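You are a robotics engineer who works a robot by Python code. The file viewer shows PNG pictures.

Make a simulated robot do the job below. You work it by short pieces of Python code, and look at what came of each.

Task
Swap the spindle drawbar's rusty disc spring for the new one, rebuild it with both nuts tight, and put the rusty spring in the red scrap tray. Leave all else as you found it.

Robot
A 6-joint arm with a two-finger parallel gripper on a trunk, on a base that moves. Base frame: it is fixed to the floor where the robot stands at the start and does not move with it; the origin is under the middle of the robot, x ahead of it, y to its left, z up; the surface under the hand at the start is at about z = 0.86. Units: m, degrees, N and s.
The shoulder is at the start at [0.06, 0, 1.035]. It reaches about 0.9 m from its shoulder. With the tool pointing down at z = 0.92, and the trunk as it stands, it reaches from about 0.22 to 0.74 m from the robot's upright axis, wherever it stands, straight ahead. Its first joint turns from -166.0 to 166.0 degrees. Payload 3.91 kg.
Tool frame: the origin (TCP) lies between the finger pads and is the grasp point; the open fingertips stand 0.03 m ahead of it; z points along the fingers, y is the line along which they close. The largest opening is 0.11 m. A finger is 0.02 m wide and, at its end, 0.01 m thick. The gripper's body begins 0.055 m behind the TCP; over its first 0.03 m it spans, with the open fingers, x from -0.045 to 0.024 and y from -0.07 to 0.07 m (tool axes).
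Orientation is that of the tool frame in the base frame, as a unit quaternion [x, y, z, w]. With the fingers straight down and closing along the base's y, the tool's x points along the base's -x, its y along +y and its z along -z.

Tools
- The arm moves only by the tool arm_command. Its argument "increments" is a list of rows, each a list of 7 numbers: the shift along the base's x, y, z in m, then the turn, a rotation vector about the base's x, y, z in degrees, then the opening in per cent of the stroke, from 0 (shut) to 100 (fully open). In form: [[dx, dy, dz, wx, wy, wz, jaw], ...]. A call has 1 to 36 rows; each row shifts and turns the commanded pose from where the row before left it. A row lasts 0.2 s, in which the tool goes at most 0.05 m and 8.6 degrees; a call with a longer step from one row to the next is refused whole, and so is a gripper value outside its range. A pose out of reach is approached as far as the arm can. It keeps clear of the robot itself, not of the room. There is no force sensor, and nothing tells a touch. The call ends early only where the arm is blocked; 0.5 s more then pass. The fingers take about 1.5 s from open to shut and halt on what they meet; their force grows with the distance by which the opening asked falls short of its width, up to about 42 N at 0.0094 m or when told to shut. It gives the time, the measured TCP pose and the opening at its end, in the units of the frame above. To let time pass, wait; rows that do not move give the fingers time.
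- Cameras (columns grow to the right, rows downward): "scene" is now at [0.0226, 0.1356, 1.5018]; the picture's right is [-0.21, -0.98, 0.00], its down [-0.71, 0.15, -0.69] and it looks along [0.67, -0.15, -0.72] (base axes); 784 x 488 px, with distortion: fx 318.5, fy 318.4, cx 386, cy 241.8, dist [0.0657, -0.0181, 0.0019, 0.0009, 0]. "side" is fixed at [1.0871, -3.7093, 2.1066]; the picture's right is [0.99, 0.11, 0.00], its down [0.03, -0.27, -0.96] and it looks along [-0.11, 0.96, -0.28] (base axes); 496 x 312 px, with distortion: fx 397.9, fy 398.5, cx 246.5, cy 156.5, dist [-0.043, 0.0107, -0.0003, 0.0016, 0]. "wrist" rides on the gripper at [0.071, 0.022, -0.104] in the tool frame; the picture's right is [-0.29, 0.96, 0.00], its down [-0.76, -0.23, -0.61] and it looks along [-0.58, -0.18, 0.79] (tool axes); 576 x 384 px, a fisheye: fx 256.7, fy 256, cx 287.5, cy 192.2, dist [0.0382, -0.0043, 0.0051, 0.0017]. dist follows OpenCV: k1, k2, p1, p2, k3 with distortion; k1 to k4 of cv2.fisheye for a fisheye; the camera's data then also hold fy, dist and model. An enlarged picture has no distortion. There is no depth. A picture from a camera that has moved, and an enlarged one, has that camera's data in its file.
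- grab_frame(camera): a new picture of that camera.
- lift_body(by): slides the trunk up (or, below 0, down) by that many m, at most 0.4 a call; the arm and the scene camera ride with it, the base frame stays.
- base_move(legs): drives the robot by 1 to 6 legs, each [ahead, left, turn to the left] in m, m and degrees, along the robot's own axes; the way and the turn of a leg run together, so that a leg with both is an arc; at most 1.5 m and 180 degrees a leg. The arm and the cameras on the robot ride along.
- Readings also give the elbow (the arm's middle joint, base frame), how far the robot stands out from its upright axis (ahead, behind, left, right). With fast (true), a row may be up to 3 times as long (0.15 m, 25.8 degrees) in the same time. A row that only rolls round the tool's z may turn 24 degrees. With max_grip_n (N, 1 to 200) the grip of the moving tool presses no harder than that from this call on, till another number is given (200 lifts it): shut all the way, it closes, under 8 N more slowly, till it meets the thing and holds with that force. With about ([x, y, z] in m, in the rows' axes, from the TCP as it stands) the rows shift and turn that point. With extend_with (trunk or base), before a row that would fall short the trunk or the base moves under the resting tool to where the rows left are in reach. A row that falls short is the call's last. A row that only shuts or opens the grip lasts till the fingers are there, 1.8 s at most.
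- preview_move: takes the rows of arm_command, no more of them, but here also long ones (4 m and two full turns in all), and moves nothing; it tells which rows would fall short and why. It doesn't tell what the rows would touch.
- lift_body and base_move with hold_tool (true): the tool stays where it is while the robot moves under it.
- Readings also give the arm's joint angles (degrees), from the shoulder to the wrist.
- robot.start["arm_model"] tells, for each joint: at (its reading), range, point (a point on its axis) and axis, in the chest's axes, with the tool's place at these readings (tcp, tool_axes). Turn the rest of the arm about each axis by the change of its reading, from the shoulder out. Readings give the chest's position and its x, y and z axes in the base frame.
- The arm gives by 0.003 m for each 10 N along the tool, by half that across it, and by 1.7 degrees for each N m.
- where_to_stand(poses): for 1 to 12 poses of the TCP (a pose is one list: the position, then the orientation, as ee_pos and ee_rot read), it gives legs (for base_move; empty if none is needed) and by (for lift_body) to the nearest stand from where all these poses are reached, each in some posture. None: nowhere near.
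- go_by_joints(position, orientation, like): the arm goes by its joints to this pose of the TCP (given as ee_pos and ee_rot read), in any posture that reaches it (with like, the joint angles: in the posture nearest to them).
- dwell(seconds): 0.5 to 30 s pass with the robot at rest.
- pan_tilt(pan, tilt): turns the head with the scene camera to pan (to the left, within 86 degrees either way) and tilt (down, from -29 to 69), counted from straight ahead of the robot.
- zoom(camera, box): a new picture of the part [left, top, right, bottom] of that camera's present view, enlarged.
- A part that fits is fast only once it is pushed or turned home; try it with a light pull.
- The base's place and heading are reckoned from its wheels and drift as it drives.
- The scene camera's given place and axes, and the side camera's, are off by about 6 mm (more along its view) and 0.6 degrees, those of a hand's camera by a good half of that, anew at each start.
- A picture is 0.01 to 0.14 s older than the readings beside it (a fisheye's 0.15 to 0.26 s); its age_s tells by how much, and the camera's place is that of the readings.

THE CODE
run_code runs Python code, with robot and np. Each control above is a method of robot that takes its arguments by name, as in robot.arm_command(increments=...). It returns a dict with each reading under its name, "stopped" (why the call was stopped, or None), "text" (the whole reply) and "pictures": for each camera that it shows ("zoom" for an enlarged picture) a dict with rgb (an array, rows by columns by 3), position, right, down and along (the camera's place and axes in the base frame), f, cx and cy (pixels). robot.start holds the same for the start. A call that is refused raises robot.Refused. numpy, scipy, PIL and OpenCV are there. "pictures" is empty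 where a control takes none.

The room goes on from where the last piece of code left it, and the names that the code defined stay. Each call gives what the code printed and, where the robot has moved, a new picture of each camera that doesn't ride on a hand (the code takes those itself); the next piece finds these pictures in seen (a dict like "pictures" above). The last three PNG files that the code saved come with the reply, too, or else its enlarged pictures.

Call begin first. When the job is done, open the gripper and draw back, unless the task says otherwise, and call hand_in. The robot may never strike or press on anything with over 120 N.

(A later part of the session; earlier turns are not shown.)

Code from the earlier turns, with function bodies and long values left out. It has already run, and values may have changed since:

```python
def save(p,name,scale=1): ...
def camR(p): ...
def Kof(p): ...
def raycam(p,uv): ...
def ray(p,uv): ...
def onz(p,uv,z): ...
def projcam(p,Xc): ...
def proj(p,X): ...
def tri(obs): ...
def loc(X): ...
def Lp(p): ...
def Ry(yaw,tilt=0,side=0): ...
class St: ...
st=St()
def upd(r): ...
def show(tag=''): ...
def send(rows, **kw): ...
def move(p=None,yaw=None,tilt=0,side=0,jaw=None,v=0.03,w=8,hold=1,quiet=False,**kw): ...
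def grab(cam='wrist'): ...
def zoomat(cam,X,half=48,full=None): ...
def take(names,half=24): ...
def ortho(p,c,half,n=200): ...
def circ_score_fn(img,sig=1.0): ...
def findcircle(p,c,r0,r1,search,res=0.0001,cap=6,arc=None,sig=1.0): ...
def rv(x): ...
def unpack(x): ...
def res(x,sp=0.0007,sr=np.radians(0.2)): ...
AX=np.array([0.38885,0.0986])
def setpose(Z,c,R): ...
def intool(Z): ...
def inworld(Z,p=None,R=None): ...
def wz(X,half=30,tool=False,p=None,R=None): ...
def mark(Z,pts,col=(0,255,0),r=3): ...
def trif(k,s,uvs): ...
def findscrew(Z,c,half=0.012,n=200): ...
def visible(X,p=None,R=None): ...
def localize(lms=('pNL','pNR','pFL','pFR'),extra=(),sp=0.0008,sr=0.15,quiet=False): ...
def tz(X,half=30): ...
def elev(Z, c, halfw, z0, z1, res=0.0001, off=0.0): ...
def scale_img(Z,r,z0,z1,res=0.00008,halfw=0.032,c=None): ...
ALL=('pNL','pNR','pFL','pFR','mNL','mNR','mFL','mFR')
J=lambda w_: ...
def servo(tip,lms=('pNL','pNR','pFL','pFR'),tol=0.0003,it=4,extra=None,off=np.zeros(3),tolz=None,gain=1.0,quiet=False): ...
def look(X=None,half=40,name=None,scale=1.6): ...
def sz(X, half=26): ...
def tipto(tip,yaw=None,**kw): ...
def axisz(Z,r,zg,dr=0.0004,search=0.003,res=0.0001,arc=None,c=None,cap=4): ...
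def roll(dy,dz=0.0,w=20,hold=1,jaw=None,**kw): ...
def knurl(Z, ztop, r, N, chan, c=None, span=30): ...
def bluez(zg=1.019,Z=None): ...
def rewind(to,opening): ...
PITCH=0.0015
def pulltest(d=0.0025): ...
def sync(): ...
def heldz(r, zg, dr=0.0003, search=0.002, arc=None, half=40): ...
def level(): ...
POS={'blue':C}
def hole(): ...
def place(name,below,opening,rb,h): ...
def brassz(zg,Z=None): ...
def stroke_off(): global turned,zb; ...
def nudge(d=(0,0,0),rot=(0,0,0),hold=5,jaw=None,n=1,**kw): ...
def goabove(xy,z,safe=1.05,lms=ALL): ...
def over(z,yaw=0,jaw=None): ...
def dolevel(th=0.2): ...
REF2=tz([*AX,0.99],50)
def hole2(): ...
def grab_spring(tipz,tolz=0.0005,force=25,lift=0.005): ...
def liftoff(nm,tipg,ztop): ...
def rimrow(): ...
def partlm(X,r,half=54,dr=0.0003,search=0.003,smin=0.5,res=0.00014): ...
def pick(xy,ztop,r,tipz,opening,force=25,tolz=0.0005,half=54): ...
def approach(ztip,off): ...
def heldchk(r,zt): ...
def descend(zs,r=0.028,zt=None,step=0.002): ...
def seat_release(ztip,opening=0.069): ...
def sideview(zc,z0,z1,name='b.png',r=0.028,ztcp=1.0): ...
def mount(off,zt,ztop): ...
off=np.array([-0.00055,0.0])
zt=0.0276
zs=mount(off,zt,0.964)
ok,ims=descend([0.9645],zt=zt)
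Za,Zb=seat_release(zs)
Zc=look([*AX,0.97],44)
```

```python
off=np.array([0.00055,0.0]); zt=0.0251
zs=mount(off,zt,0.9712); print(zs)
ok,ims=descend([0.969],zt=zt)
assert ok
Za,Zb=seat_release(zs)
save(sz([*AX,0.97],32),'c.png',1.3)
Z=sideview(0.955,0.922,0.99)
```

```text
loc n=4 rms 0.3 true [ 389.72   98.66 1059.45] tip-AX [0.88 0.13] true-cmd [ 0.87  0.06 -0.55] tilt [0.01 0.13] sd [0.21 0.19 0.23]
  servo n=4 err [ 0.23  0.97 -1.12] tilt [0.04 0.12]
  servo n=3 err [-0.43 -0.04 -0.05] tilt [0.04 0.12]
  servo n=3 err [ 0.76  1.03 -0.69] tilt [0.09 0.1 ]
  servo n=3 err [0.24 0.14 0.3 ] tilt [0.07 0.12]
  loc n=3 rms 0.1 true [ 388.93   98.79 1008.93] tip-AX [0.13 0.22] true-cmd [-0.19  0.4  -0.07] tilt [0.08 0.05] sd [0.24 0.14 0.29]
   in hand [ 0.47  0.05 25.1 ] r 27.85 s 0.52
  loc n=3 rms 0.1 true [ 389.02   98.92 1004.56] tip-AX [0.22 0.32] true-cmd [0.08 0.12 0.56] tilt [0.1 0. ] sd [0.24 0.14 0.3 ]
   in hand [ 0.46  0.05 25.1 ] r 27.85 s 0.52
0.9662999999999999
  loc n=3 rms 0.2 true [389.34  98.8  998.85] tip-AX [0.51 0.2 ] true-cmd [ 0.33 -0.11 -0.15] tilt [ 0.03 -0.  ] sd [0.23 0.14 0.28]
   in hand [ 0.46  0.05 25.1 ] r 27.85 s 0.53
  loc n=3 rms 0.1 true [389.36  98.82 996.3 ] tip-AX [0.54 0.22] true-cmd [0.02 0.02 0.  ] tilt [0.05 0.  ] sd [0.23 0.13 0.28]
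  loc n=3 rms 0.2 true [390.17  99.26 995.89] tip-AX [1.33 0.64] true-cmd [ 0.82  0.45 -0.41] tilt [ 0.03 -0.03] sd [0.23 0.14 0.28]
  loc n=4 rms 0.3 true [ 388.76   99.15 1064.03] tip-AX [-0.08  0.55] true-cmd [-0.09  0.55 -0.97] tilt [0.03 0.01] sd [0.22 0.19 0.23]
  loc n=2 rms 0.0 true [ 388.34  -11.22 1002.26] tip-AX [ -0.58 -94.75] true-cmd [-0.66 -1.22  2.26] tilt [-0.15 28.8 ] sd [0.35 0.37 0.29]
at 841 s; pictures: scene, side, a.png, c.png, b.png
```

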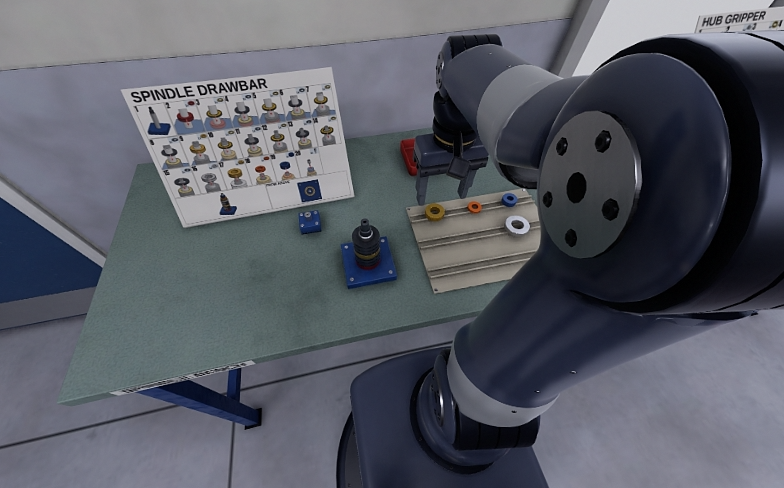

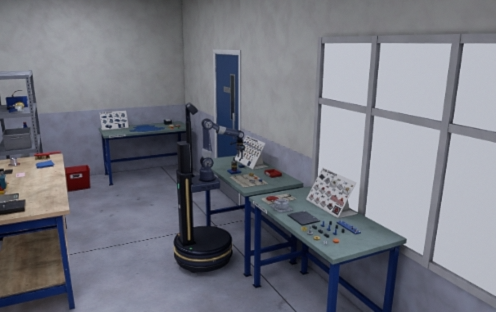

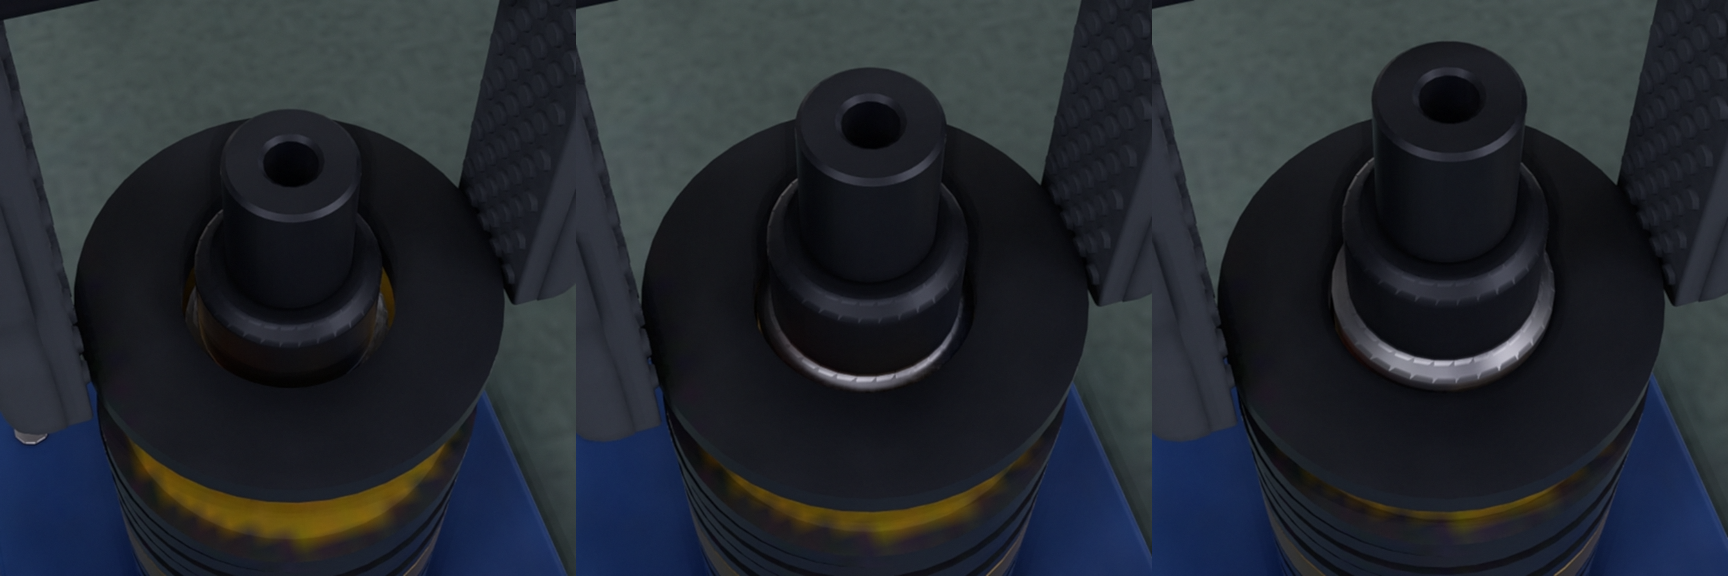

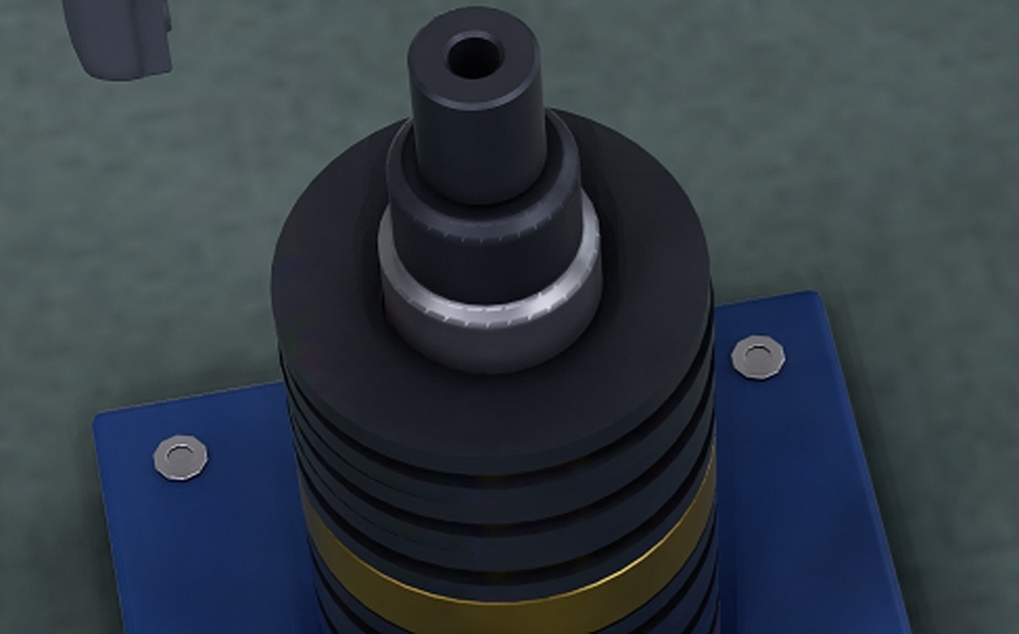

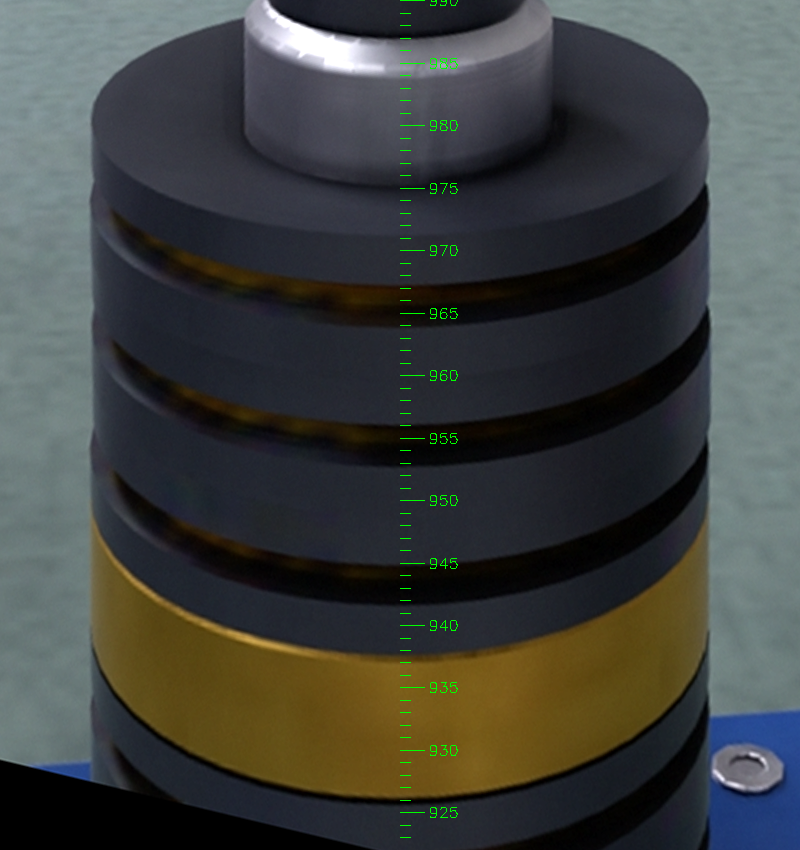

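```python
localize(ALL,quiet=True); sync()
Ch=pick(POS['collar'],0.884,0.0142,0.8742,0.069,force=30,tolz=0.0007)
```

```text
loc n=2 rms 0.3 true [ 408.96 -270.59  934.16] tip-AX [  20.09 -369.13] true-cmd [ 0.23 -0.61 -0.84] tilt [-0.03  0.11] sd [0.37 0.48 0.43]
part at [ 0.408  -0.2699  0.884 ] 0.014088849135636738 0.7862134642910578
  servo n=3 err [ 0.1  -0.3  -2.55] tilt [-0.09  0.1 ]
  servo n=3 err [-0.32 -0.07 -1.2 ] tilt [-0.08  0.1 ]
  servo n=3 err [-0.32 -0.07 -1.2 ] tilt [-0.08  0.1 ]
  servo n=3 err [-0.54 -0.89 -0.31] tilt [-0.06  0.08]
  servo n=3 err [-0.54 -0.89 -1.51] tilt [-0.06  0.08]
  servo n=3 err [ 0.14  0.08 -0.09] tilt [-0.08  0.09]
grip t855.4 p [ 0.4086 -0.2708  0.9049] err mm [ 0.7 -0.8  0.6] yaw 0.1 rerr [ 0.19 -0.17  0.1 ] w 55.0 j7 -38.3 
  loc n=3 rms 0.5 true [ 407.6  -270.36  903.88] tip-AX [  18.84 -368.85] true-cmd [-0.27 -0.37 -0.42] tilt [0.17 0.21] sd [0.2  0.16 0.29]
  loc n=3 rms 0.5 true [ 407.64 -269.95  955.73] tip-AX [  18.92 -368.5 ] true-cmd [ 0.04  0.41 -0.14] tilt [0.24 0.08] sd [0.34 0.35 0.33]
 t858.3 p [ 0.4081 -0.2702  0.9559] err mm [ 0.4 -0.3  0.2] yaw 0.1 rerr [ 0.08 -0.14  0.1 ] w 55.0 j7 -38.2 
held [-0.4536  0.318  19.8755] 0.01401805354511381 0.681682507944995 w 0.055 tipg 0.8738755096793849
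at 858 s; pictures: scene, side, a.png
```

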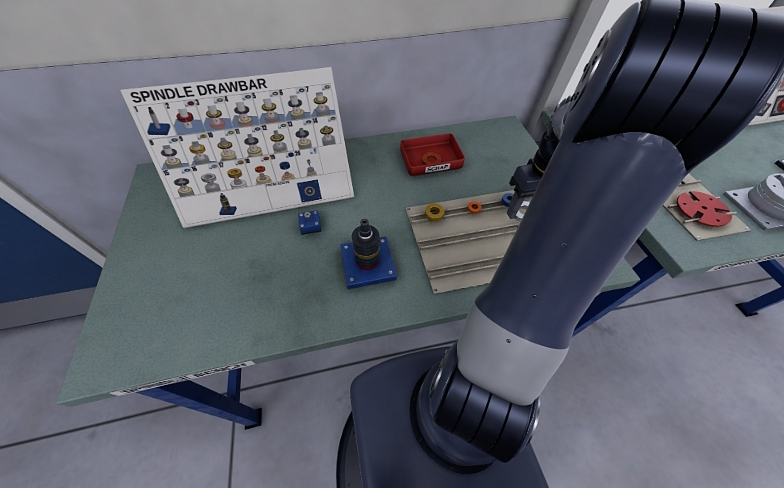

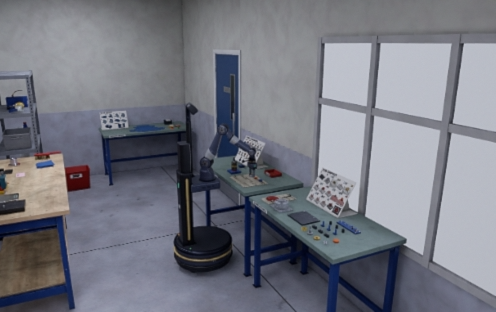

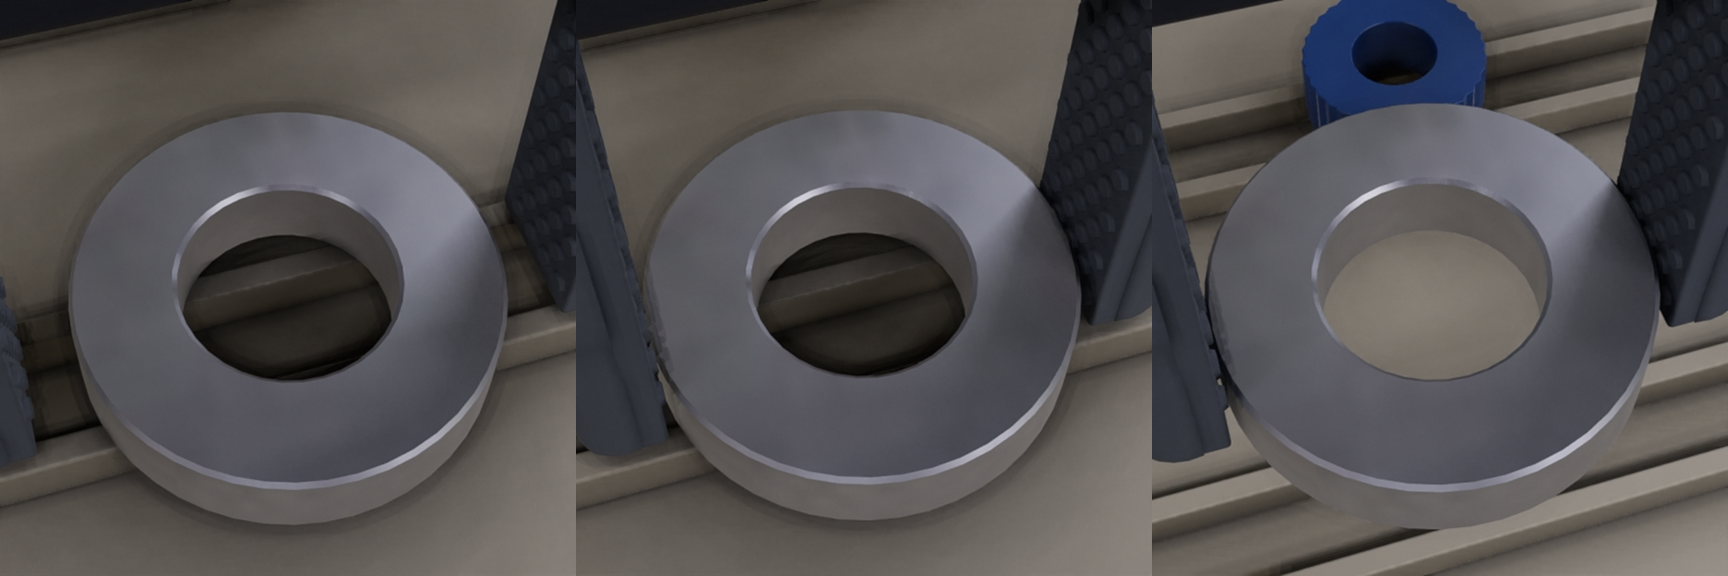

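```python
off=np.array([-0.00095,0.0]); zt=0.0202
Z=approach(0.9865,off)
ok,ims=descend([0.981,0.976],r=0.0141,zt=zt,step=0.0015)
save(np.hstack([Z['rgb'][::-1,::-1]]+ims),'a.png')
assert ok
Za,Zb=seat_release(0.9736)
Zc=tz([*AX,0.99],50); print('collar bore now',axisz(Zc,0.0148,0.9828,dr=0.0002,res=0.00012)[:4],'was',axisz(REF2,0.0148,0.9828,dr=0.0002,res=0.00012)[:4])
save(np.hstack([z['rgb'][::-1,::-1] for z in (Za,Zb,Zc)]),'b.png'); save(sz([*AX,0.98],34),'c.png',1.3)
```

```text
hole not used 0.4456640513491628 0.0030659411044093423
  loc n=3 rms 0.1 true [ 389.71   97.2  1059.24] tip-AX [ 0.93 -1.33] true-cmd [ 0.86 -1.4  -0.76] tilt [0.12 0.13] sd [0.36 0.4  0.24]
   hole not used 0.464956921560062 0.0030754364306911004
  servo n=3 err [ 0.89 -0.68 -3.26] tilt [0.19 0.03]
  servo n=3 err [ 1.   -0.37 -0.73] tilt [0.28 0.02]
  servo n=3 err [0.61 0.17 0.8 ] tilt [0.22 0.04]
  servo n=3 err [ 0.37  0.53 -0.43] tilt [0.22 0.01]
  servo n=3 err [-0.82  1.12  0.47] tilt [0.2  0.02]
  servo n=3 err [-0.11  0.33 -0.77] tilt [0.23 0.03]
  loc n=3 rms 0.2 true [ 387.71   98.83 1009.67] tip-AX [-1.05  0.23] true-cmd [-0.18  0.57 -1.33] tilt [ 0.16 -0.  ] sd [0.24 0.15 0.29]
   in hand [-0.81 -0.1  20.2 ] r 14.42 s 0.55
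  loc n=3 rms 0.2 true [ 387.17   98.9  1006.8 ] tip-AX [-1.54  0.25] true-cmd [-0.54  0.08  0.8 ] tilt [ 0.26 -0.09] sd [0.24 0.14 0.29]
   in hand [-0.93  0.48 20.2 ] r 14.41 s 0.53
  loc n=3 rms 0.2 true [ 387.51   98.86 1003.63] tip-AX [-1.14  0.25] true-cmd [ 0.34 -0.04  0.03] tilt [ 0.37 -0.03] sd [0.24 0.14 0.29]
  loc n=3 rms 0.1 true [ 386.76   99.73 1002.35] tip-AX [-1.88  1.1 ] true-cmd [-0.41  0.83 -1.24] tilt [ 0.41 -0.05] sd [0.24 0.14 0.28]
  loc n=4 rms 0.2 true [ 388.27   97.75 1065.57] tip-AX [-0.41 -0.86] true-cmd [-0.58 -0.85  0.57] tilt [ 0.34 -0.03] sd [0.22 0.2  0.23]
collar bore now (np.float64(0.9833365368528397), np.float64(0.014740479412013893), np.float64(0.00016838391535042803), np.float64(0.6464869082775978)) was (np.float64(0.9827939275381292), np.float64(0.014792521877637311), np.float64(2.0145451902678434e-06), np.float64(0.6802142702805857))
at 885 s; pictures: scene, side, a.png, b.png, c.png
```

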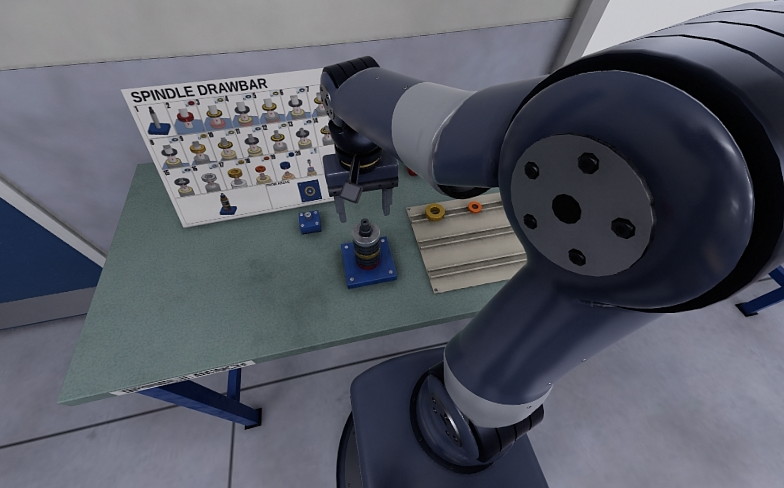

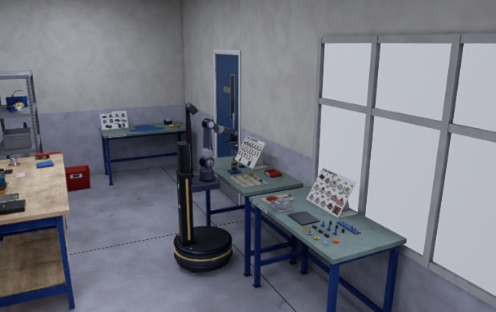

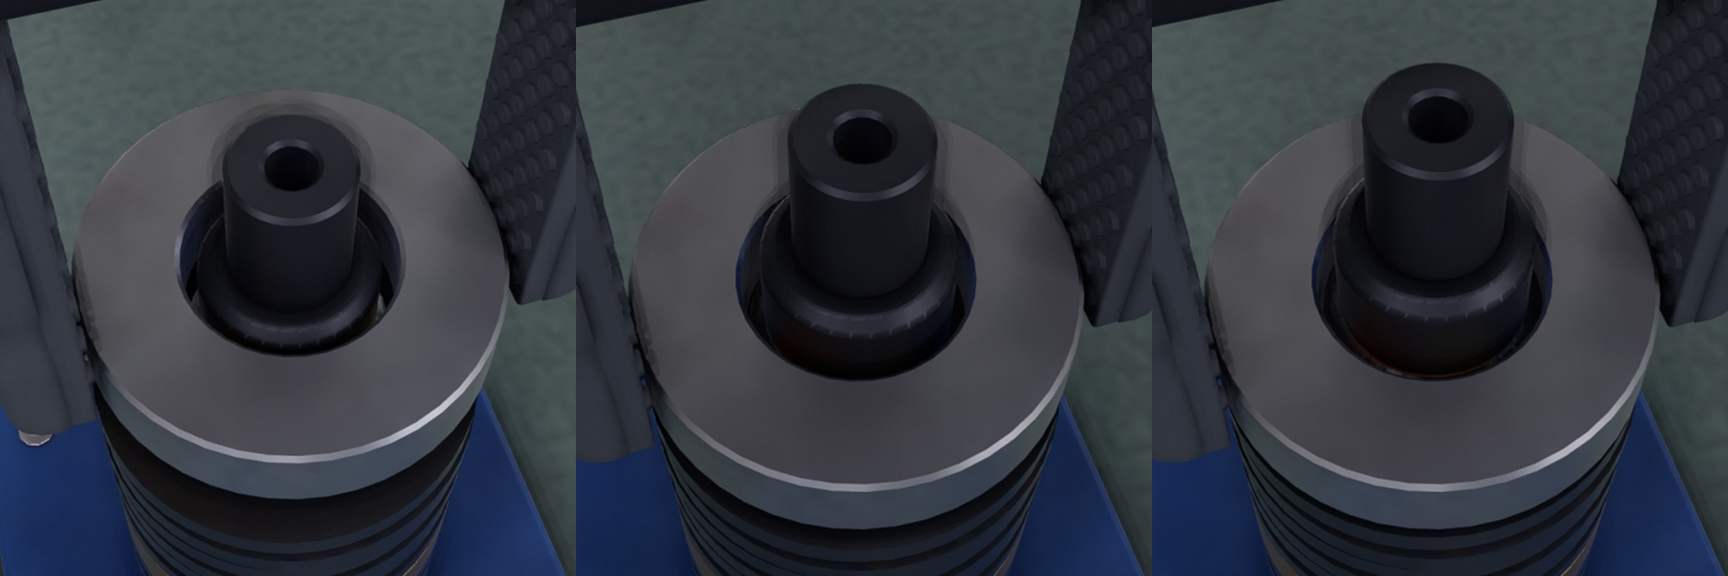

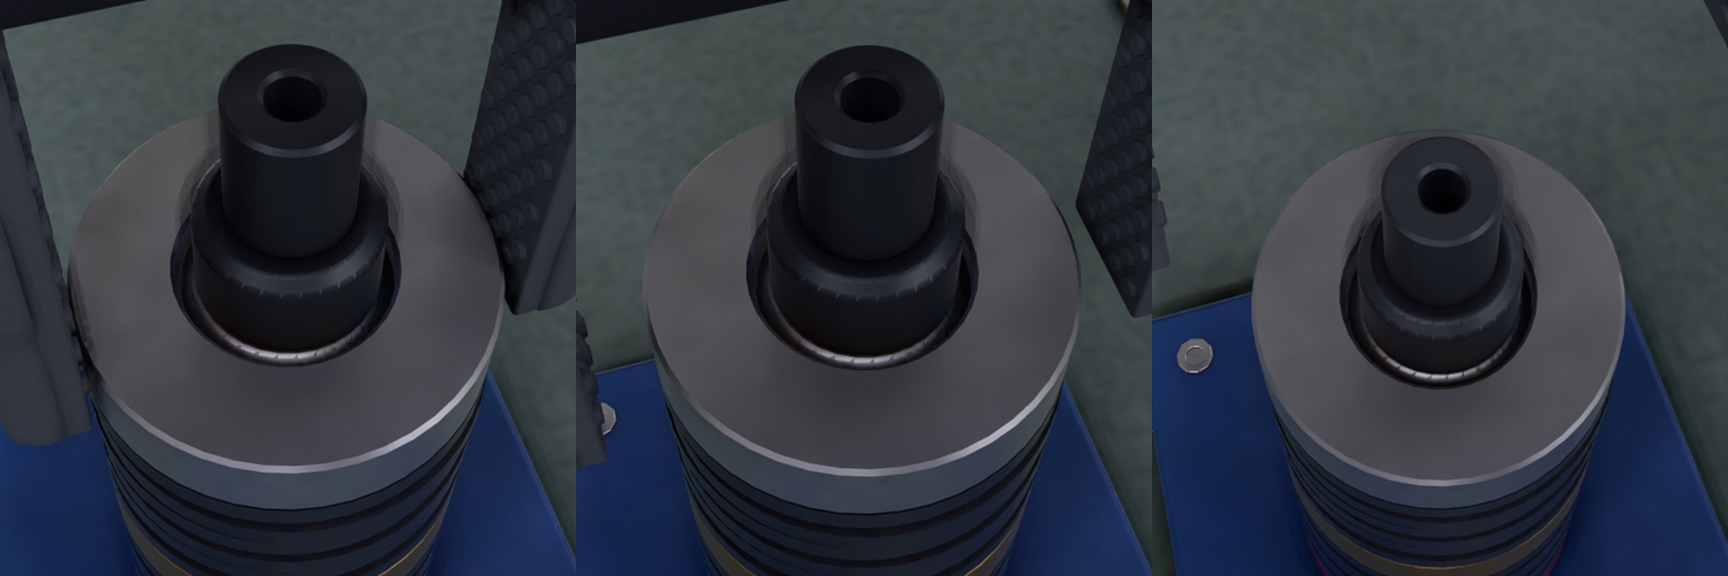

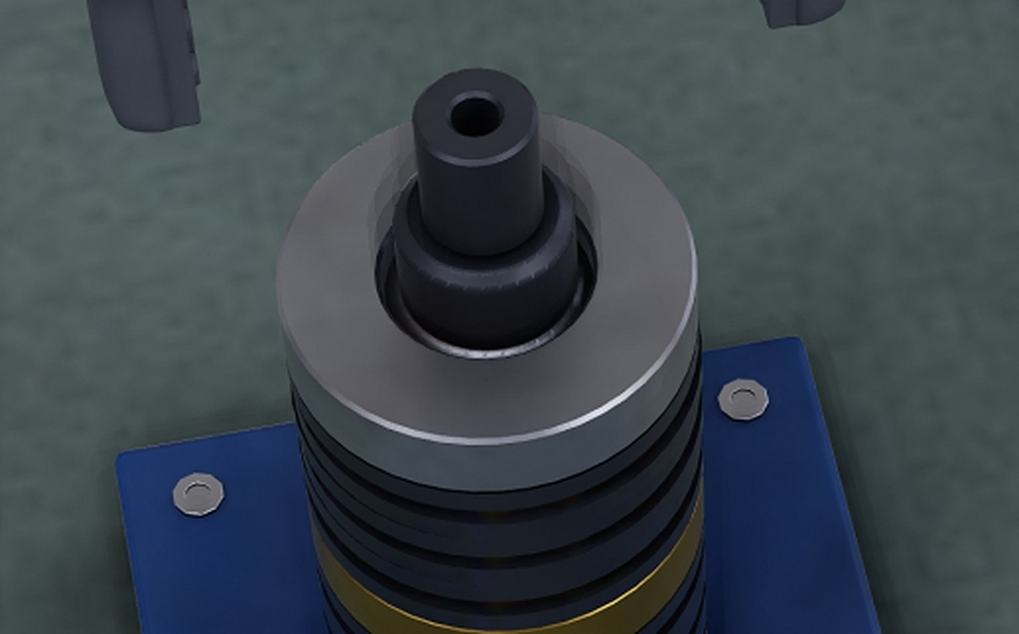

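```python
Ch=pick(POS['brass'],0.886,0.01227,0.8741,0.061,force=200,tolz=0.0007,half=48)
```

```text
loc n=2 rms 0.1 true [490.63 -89.   935.9 ] tip-AX [ 101.8  -187.62] true-cmd [-0.03  0.59  0.9 ] tilt [ 0.04 -0.05] sd [0.19 0.51 0.35]
part at [ 0.4904 -0.0892  0.886 ] 0.012235278283192468 0.7734944872978354
  servo n=3 err [-1.03 -0.44 -1.42] tilt [ 0.04 -0.  ]
  servo n=3 err [-0.24 -0.3  -0.43] tilt [ 0.04 -0.01]
  servo n=3 err [-0.25 -0.3  -1.62] tilt [ 0.04 -0.01]
  servo n=3 err [ 0.07 -0.72 -1.11] tilt [ 0.04 -0.01]
  servo n=3 err [-0.02 -0.32  0.  ] tilt [ 0.04 -0.  ]
grip t899.1 p [ 0.491  -0.0901  0.9035] err mm [ 0.6 -1.2 -0.6] yaw 0.1 rerr [0.14 0.08 0.1 ] w 46.8 j7 -12.3 
  loc n=4 rms 0.9 true [490.67 -89.5  903.7 ] tip-AX [ 101.74 -187.98] true-cmd [ 0.25 -0.59 -0.4 ] tilt [-0.16  0.23] sd [0.13 0.18 0.16]
  loc n=3 rms 0.4 true [488.31 -89.81 956.34] tip-AX [  99.39 -188.25] true-cmd [-2.37 -0.31  0.64] tilt [-0.12  0.29] sd [0.23 0.37 0.26]
 t901.9 p [ 0.4881 -0.0897  0.9565] err mm [-0.3  0.1  0.2] yaw 0.1 rerr [0.14 0.08 0.1 ] w 46.8 j7 -12.3 
held [ 0.4364  0.068  17.7021] 0.012214667611706033 0.7191993520972697 w 0.0468 tipg 0.8737021399166846
at 902 s; pictures: scene, side, a.png
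```

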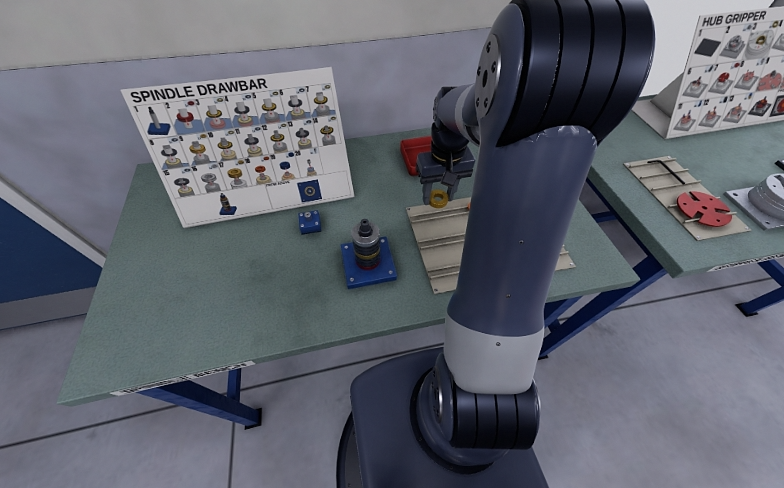

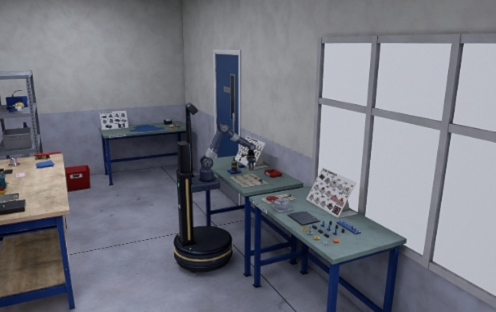

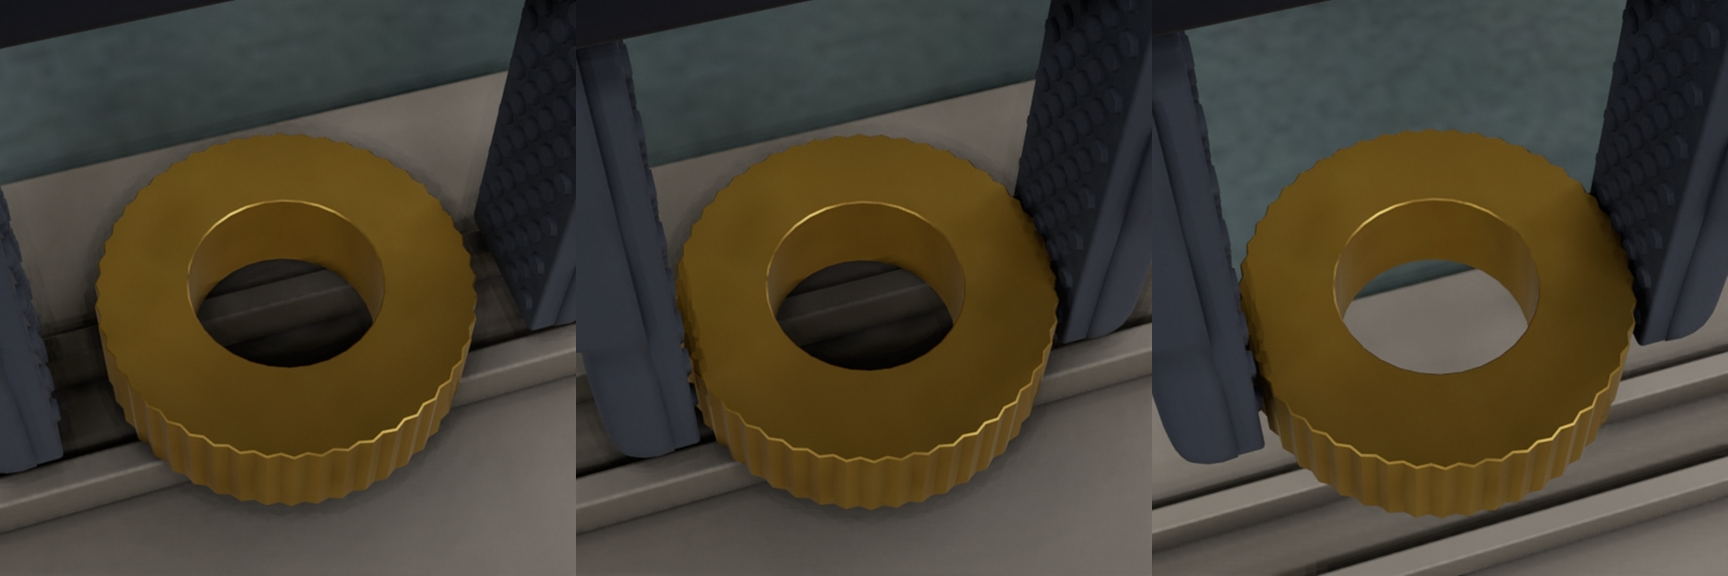

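```python
off=np.array([0.0002,0,0]); zt=0.0181
over(1.035); roll(170,hold=5); localize(); sync(); dolevel(0.25)
servo([*AX,1.025],tol=0.0008,tolz=0.003,gain=0.7,it=4,off=off); sync()
nudge([0,0,1.001-st.tip[2]],n=6)
servo([*AX,1.0005],tol=0.0004,tolz=0.0015,gain=0.7,extra=hole,it=8,off=off); sync()
Z0=look([*AX,1.005],50)
for z in (0.996,0.9925,0.990,0.988):
    d=z-st.tip[2]; nudge([0,0,max(d,-0.005)],n=3); localize(extra=hole()); Z,zb,kn=brassz(st.tip[2]+0.0119)
    if st.tip[2]-z>0.0015: print('rests'); break
sync()
save(np.hstack([z['rgb'][::-1,::-1] for z in (Z0,Z)]),'a.png',1.2); save(sz([*AX,0.995],34),'c.png',1.3)
```

```text
hole not used 0.4216313798282009 0.0021630785269035786
  loc n=3 rms 0.1 true [ 391.32   97.58 1066.69] tip-AX [ 2.47 -0.93] true-cmd [ 2.47 -1.02  1.69] tilt [-0.01  0.16] sd [0.4  0.41 0.24]
  loc n=3 rms 0.4 true [ 392.79   97.36 1065.3 ] tip-AX [ 3.79 -1.22] true-cmd [ 1.46 -0.22 -1.39] tilt [-0.29  0.05] sd [0.39 0.4  0.25]
   levelled by [-0.05 -0.29  0.22]
  servo n=3 err [-2.82  0.01 -9.8 ] tilt [ 0.36 -0.3 ]
  servo n=3 err [-0.83  0.19 -2.64] tilt [ 0.29 -0.25]
  servo n=3 err [-0.49  0.58 -1.39] tilt [ 0.31 -0.27]
  servo n=4 err [-0.4   0.   -1.37] tilt [ 0.22 -0.25]
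  servo n=4 err [-0.77  0.54 -0.2 ] tilt [ 0.18 -0.23]
  servo n=4 err [ 0.73 -0.14  0.51] tilt [ 0.17 -0.24]
  servo n=4 err [0.6  0.2  0.35] tilt [ 0.17 -0.24]
  servo n=4 err [-0.74 -0.23  0.13] tilt [ 0.19 -0.24]
  servo n=4 err [ 0.11 -0.08  0.95] tilt [ 0.2  -0.23]
  loc n=4 rms 0.2 true [ 388.92   99.18 1026.77] tip-AX [0.17 0.44] true-cmd [0.48 0.34 0.77] tilt [ 0.18 -0.25] sd [0.19 0.16 0.21]
   brass z 1008.84 (s 0.92 r 12.45 off 0.58) knurl [3.38 0.19 0.02]
  loc n=4 rms 0.3 true [ 388.86   99.05 1022.33] tip-AX [0.06 0.3 ] true-cmd [0.42 0.22 0.6 ] tilt [ 0.09 -0.3 ] sd [0.18 0.16 0.2 ]
   brass z 1004.11 (s 0.77 r 12.35 off 0.40) knurl [3.75 0.19 0.02]
  loc n=4 rms 0.2 true [ 388.61   98.77 1021.32] tip-AX [-0.19  0.01] true-cmd [ 0.18 -0.07  1.92] tilt [ 0.09 -0.29] sd [0.18 0.16 0.2 ]
   brass z 1003.34 (s 0.76 r 12.48 off 0.01) knurl [4.8  0.19 0.02]
  loc n=4 rms 0.2 true [ 388.63   98.77 1021.32] tip-AX [-0.15  0.  ] true-cmd [ 0.19 -0.07  5.24] tilt [ 0.13 -0.31] sd [0.18 0.16 0.2 ]
   brass z 1003.12 (s 0.76 r 12.45 off 0.03) knurl [4.71 0.19 0.02]
rests
at 930 s; pictures: scene, side, a.png, c.png
```

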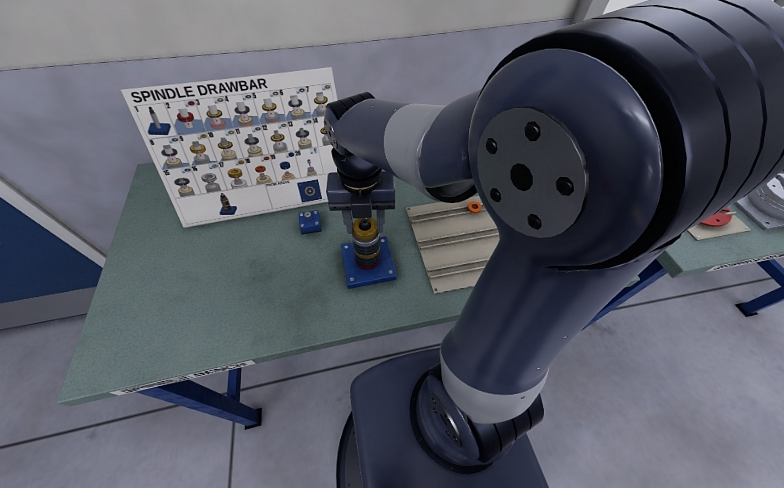

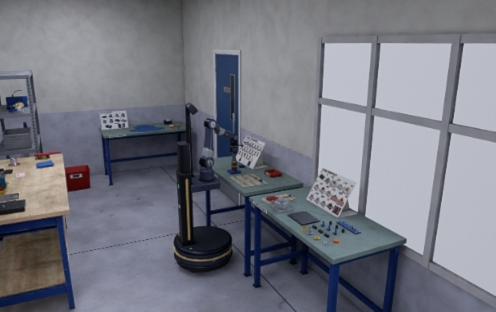

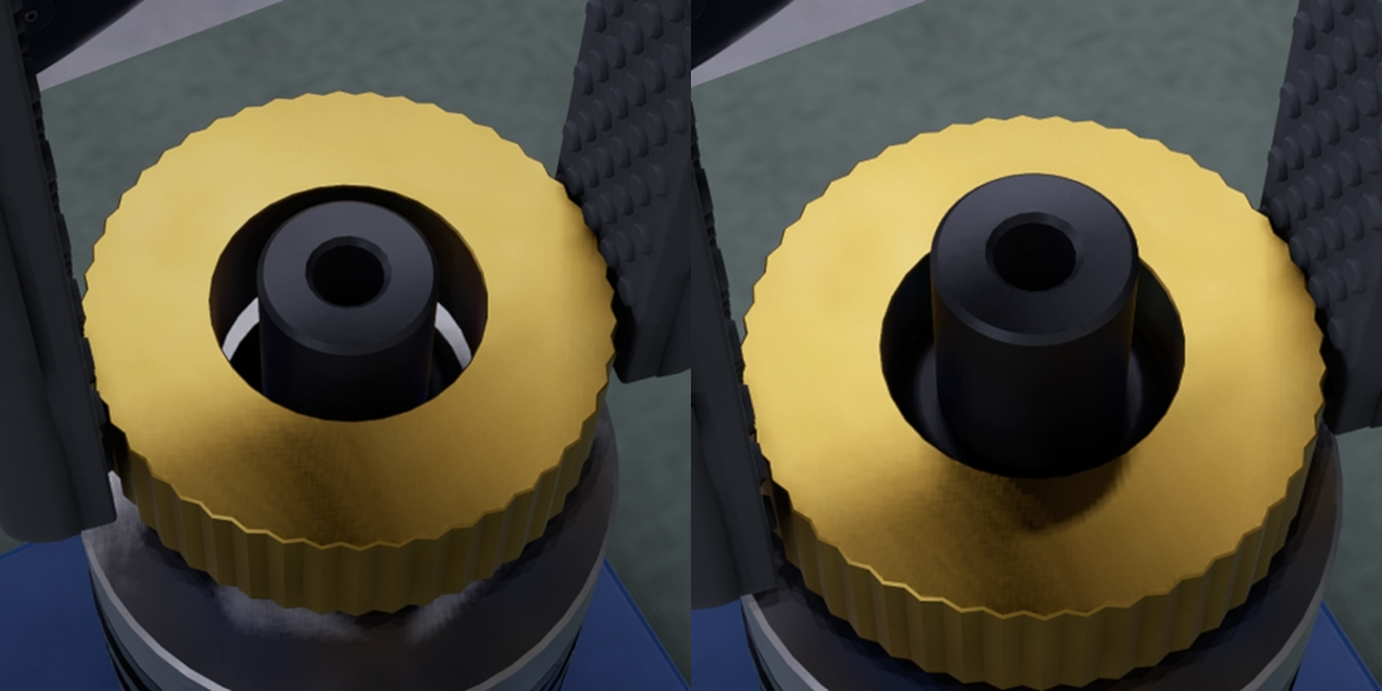

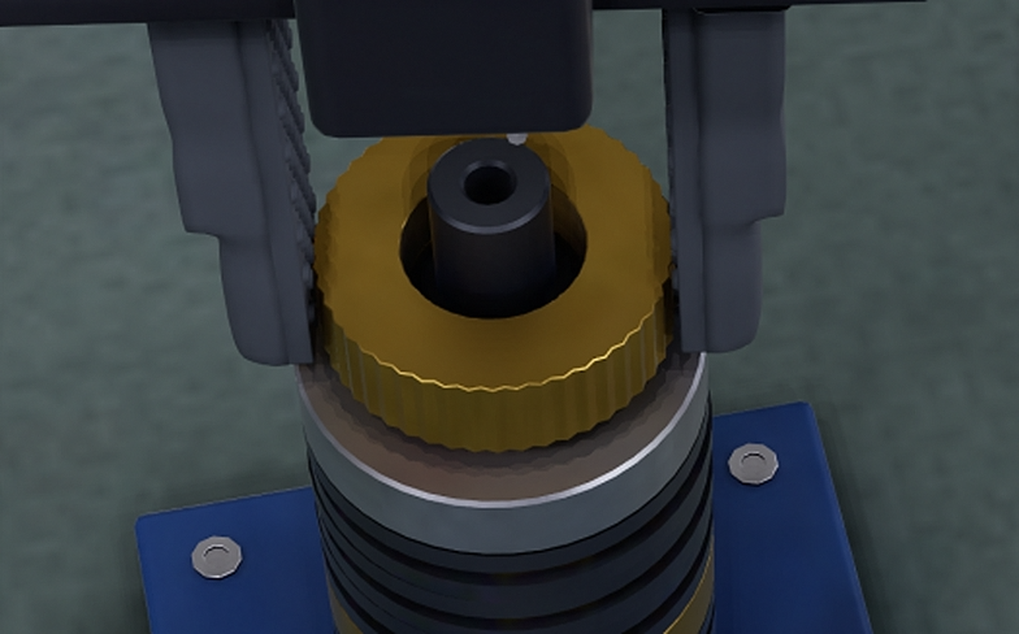

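```python
turned=0; ims=[]
for dy,dz in ((-100,-0.0001),(-105,-0.0004),(-105,-0.0004)):
    roll(dy,dz=dz,hold=4); turned+=dy; show(); localize(extra=hole()); Z,zb,kn=brassz(zb-0.0004); ims.append(Z['rgb'][::-1,::-1])
sync(); save(np.hstack(ims),'a.png')
```

```text
t933.4 p [0.3889 0.0993 1.0202] err mm [ 0.2  0.5 -1. ] yaw 69.9 rerr [-0.18  0.18 -0.09] w 46.8 j7 -53.4 
  loc n=4 rms 0.2 true [ 389.08   98.88 1020.86] tip-AX [0.06 0.23] true-cmd [ 0.45  0.12 -0.36] tilt [-0.31 -0.1 ] sd [0.17 0.18 0.2 ]
   brass z 1002.63 (s 0.69 r 12.33 off 0.10) knurl [2.46 0.2  0.02]
 t936.9 p [0.3894 0.0986 1.0207] err mm [ 0.8 -0.2 -0.1] yaw -35.1 rerr [ 0.25 -0.03 -0.14] w 46.8 j7 51.2 
  loc n=4 rms 0.3 true [ 388.98   98.38 1020.48] tip-AX [ 0.17 -0.09] true-cmd [ 0.35 -0.38 -0.34] tilt [0.07 0.25] sd [0.16 0.18 0.2 ]
   brass z 1002.40 (s 0.73 r 12.42 off 0.01) knurl [2.39 0.2  0.02]
 t940.4 p [0.3889 0.0987 1.0202] err mm [ 0.2 -0.1 -0.2] yaw -140.0 rerr [-0.1  -0.24  0.  ] w 46.8 j7 156.7 
  loc n=4 rms 0.3 true [ 388.58   98.54 1019.96] tip-AX [-0.14 -0.11] true-cmd [-0.05 -0.22 -0.45] tilt [ 0.24 -0.11] sd [0.18 0.15 0.2 ]
   brass z 1001.82 (s 0.73 r 12.40 off 0.06) knurl [2.23 0.19 0.02]
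at 940 s; pictures: scene, side, a.png
```

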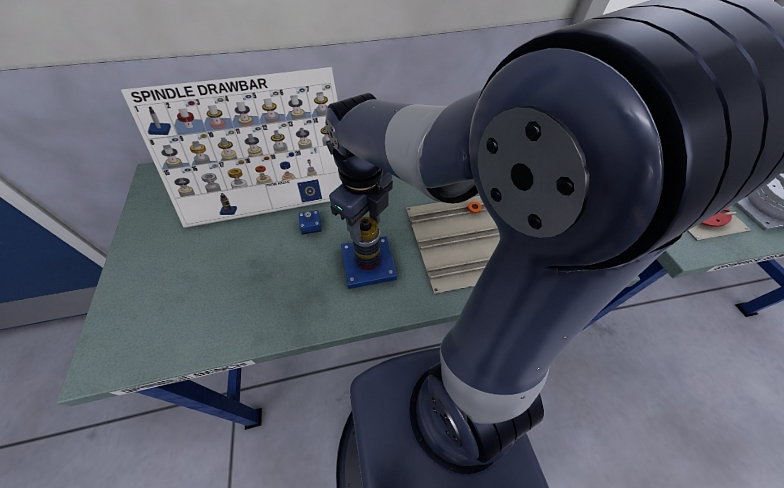

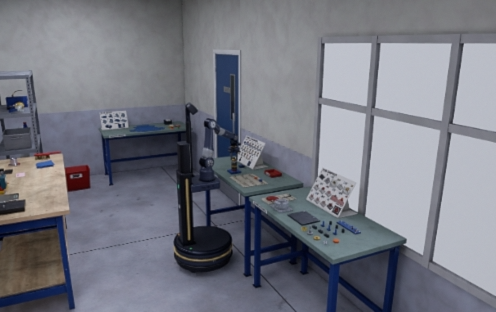

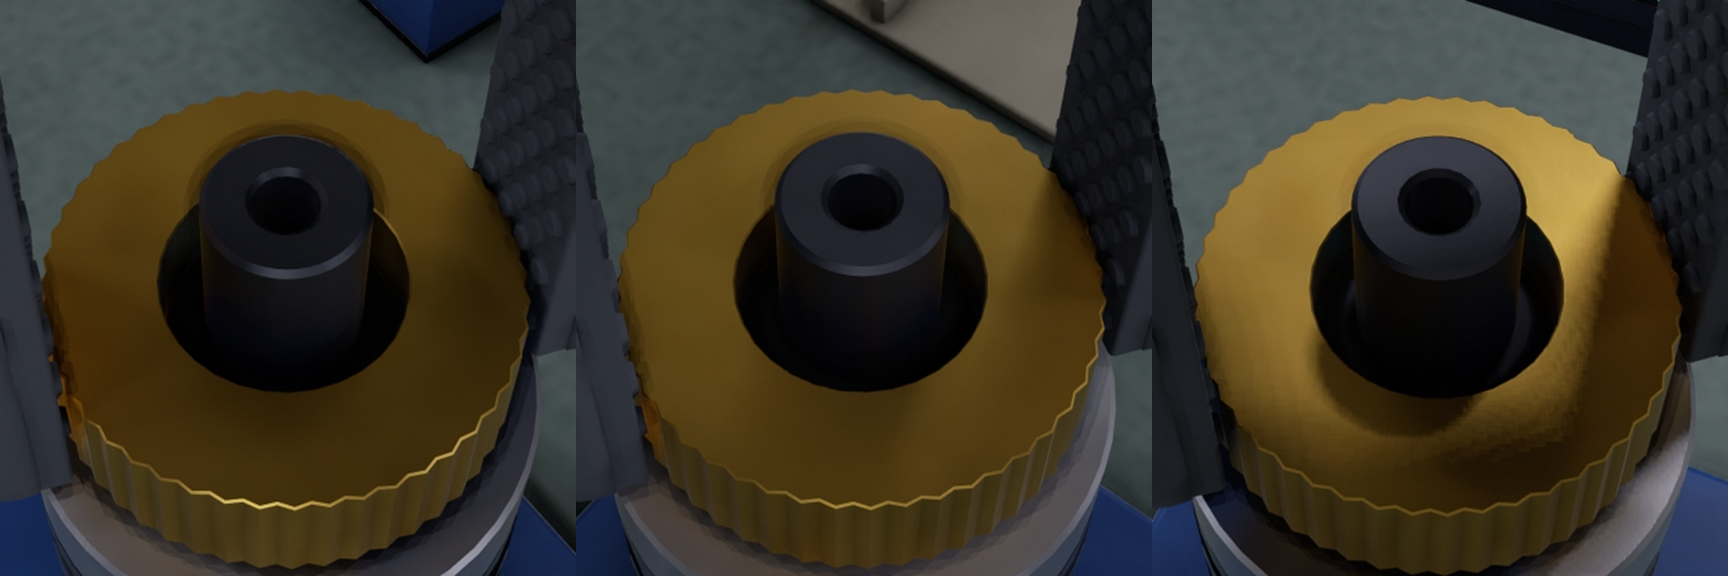

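```python
def regrip_on(ztop,opening,start=170):
    nudge(jaw=J(opening),hold=1); roll(start-st.cyaw,w=22,hold=4)
    servo([*AX,ztop-0.0117],tol=0.0005,tolz=0.0008,gain=0.7,quiet=True,it=6,extra=hole); sync()
    nudge(jaw=0,hold=3); localize(extra=hole()); sync()
ims=[]
for k in range(3):
    regrip_on(zb,0.058); Z,zb,kn=brassz(zb)
    roll(-310,dz=-PITCH*310/360,hold=4); turned-=310; show(); localize(extra=hole()); sync(); Z,zb,kn=brassz(zb-0.0013); print('turned',turned); ims.append(Z['rgb'][::-1,::-1])
save(np.hstack(ims),'a.png')
```

```text
loc n=4 rms 0.2 true [ 388.86   98.73 1020.1 ] tip-AX [-0.06 -0.  ] true-cmd [ 0.13 -0.08  0.52] tilt [-0.14 -0.25] sd [0.19 0.16 0.2 ]
   brass z 1002.01 (s 0.75 r 12.48 off 0.02) knurl [2.34 0.19 0.02]
 t958.3 p [0.3874 0.0995 1.0189] err mm [-1.5  0.8  0.1] yaw -139.9 rerr [-0.11 -0.01  0.07] w 47.3 j7 156.6 
  loc n=4 rms 0.3 true [ 388.76   98.69 1018.8 ] tip-AX [-0.05 -0.06] true-cmd [-0.1  -0.03 -0.01] tilt [ 0.07 -0.29] sd [0.19 0.16 0.2 ]
   brass z 1000.61 (s 0.71 r 12.40 off 0.06) knurl [0.17 0.19 0.02]
turned -620
  loc n=4 rms 0.3 true [ 389.29   98.55 1019.29] tip-AX [ 0.5  -0.18] true-cmd [ 0.19  0.12 -0.39] tilt [ 0.12 -0.24] sd [0.18 0.16 0.2 ]
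   brass z 1000.54 (s 0.73 r 12.46 off 0.04) knurl [0.31 0.19 0.02]
 t975.5 p [0.3885 0.0983 1.0179] err mm [-0.8 -0.2 -0.1] yaw -140.3 rerr [ 0.14 -0.33 -0.34] w 47.0 j7 156.8 
  loc n=4 rms 0.3 true [ 388.98   98.82 1017.84] tip-AX [0.28 0.24] true-cmd [-0.31  0.27 -0.15] tilt [0.29 0.05] sd [0.18 0.15 0.19]
   brass z 999.39 (s 0.70 r 12.38 off 0.07) knurl [4.82 0.19 0.02]
turned -930
  loc n=4 rms 0.4 true [ 388.86   98.68 1017.12] tip-AX [-0.01 -0.07] true-cmd [ 0.12 -0.07 -0.44] tilt [-0.05 -0.29] sd [0.18 0.16 0.2 ]
   brass z 999.19 (s 0.73 r 12.44 off 0.00) knurl [4.72 0.2  0.02]
 t996.7 p [0.3888 0.0984 1.0166] err mm [-0.1 -0.3  0.8] yaw -139.9 rerr [-0.21 -0.25  0.07] w 47.1 j7 156.6 
  loc n=4 rms 0.2 true [ 388.7    98.66 1015.74] tip-AX [-0.04 -0.06] true-cmd [-0.17 -0.02 -0.09] tilt [ 0.21 -0.24] sd [0.18 0.15 0.19]
   brass z 998.02 (s 0.71 r 12.41 off 0.04) knurl [2.47 0.2  0.02]
turned -1240
at 997 s; pictures: scene, side, a.png
```

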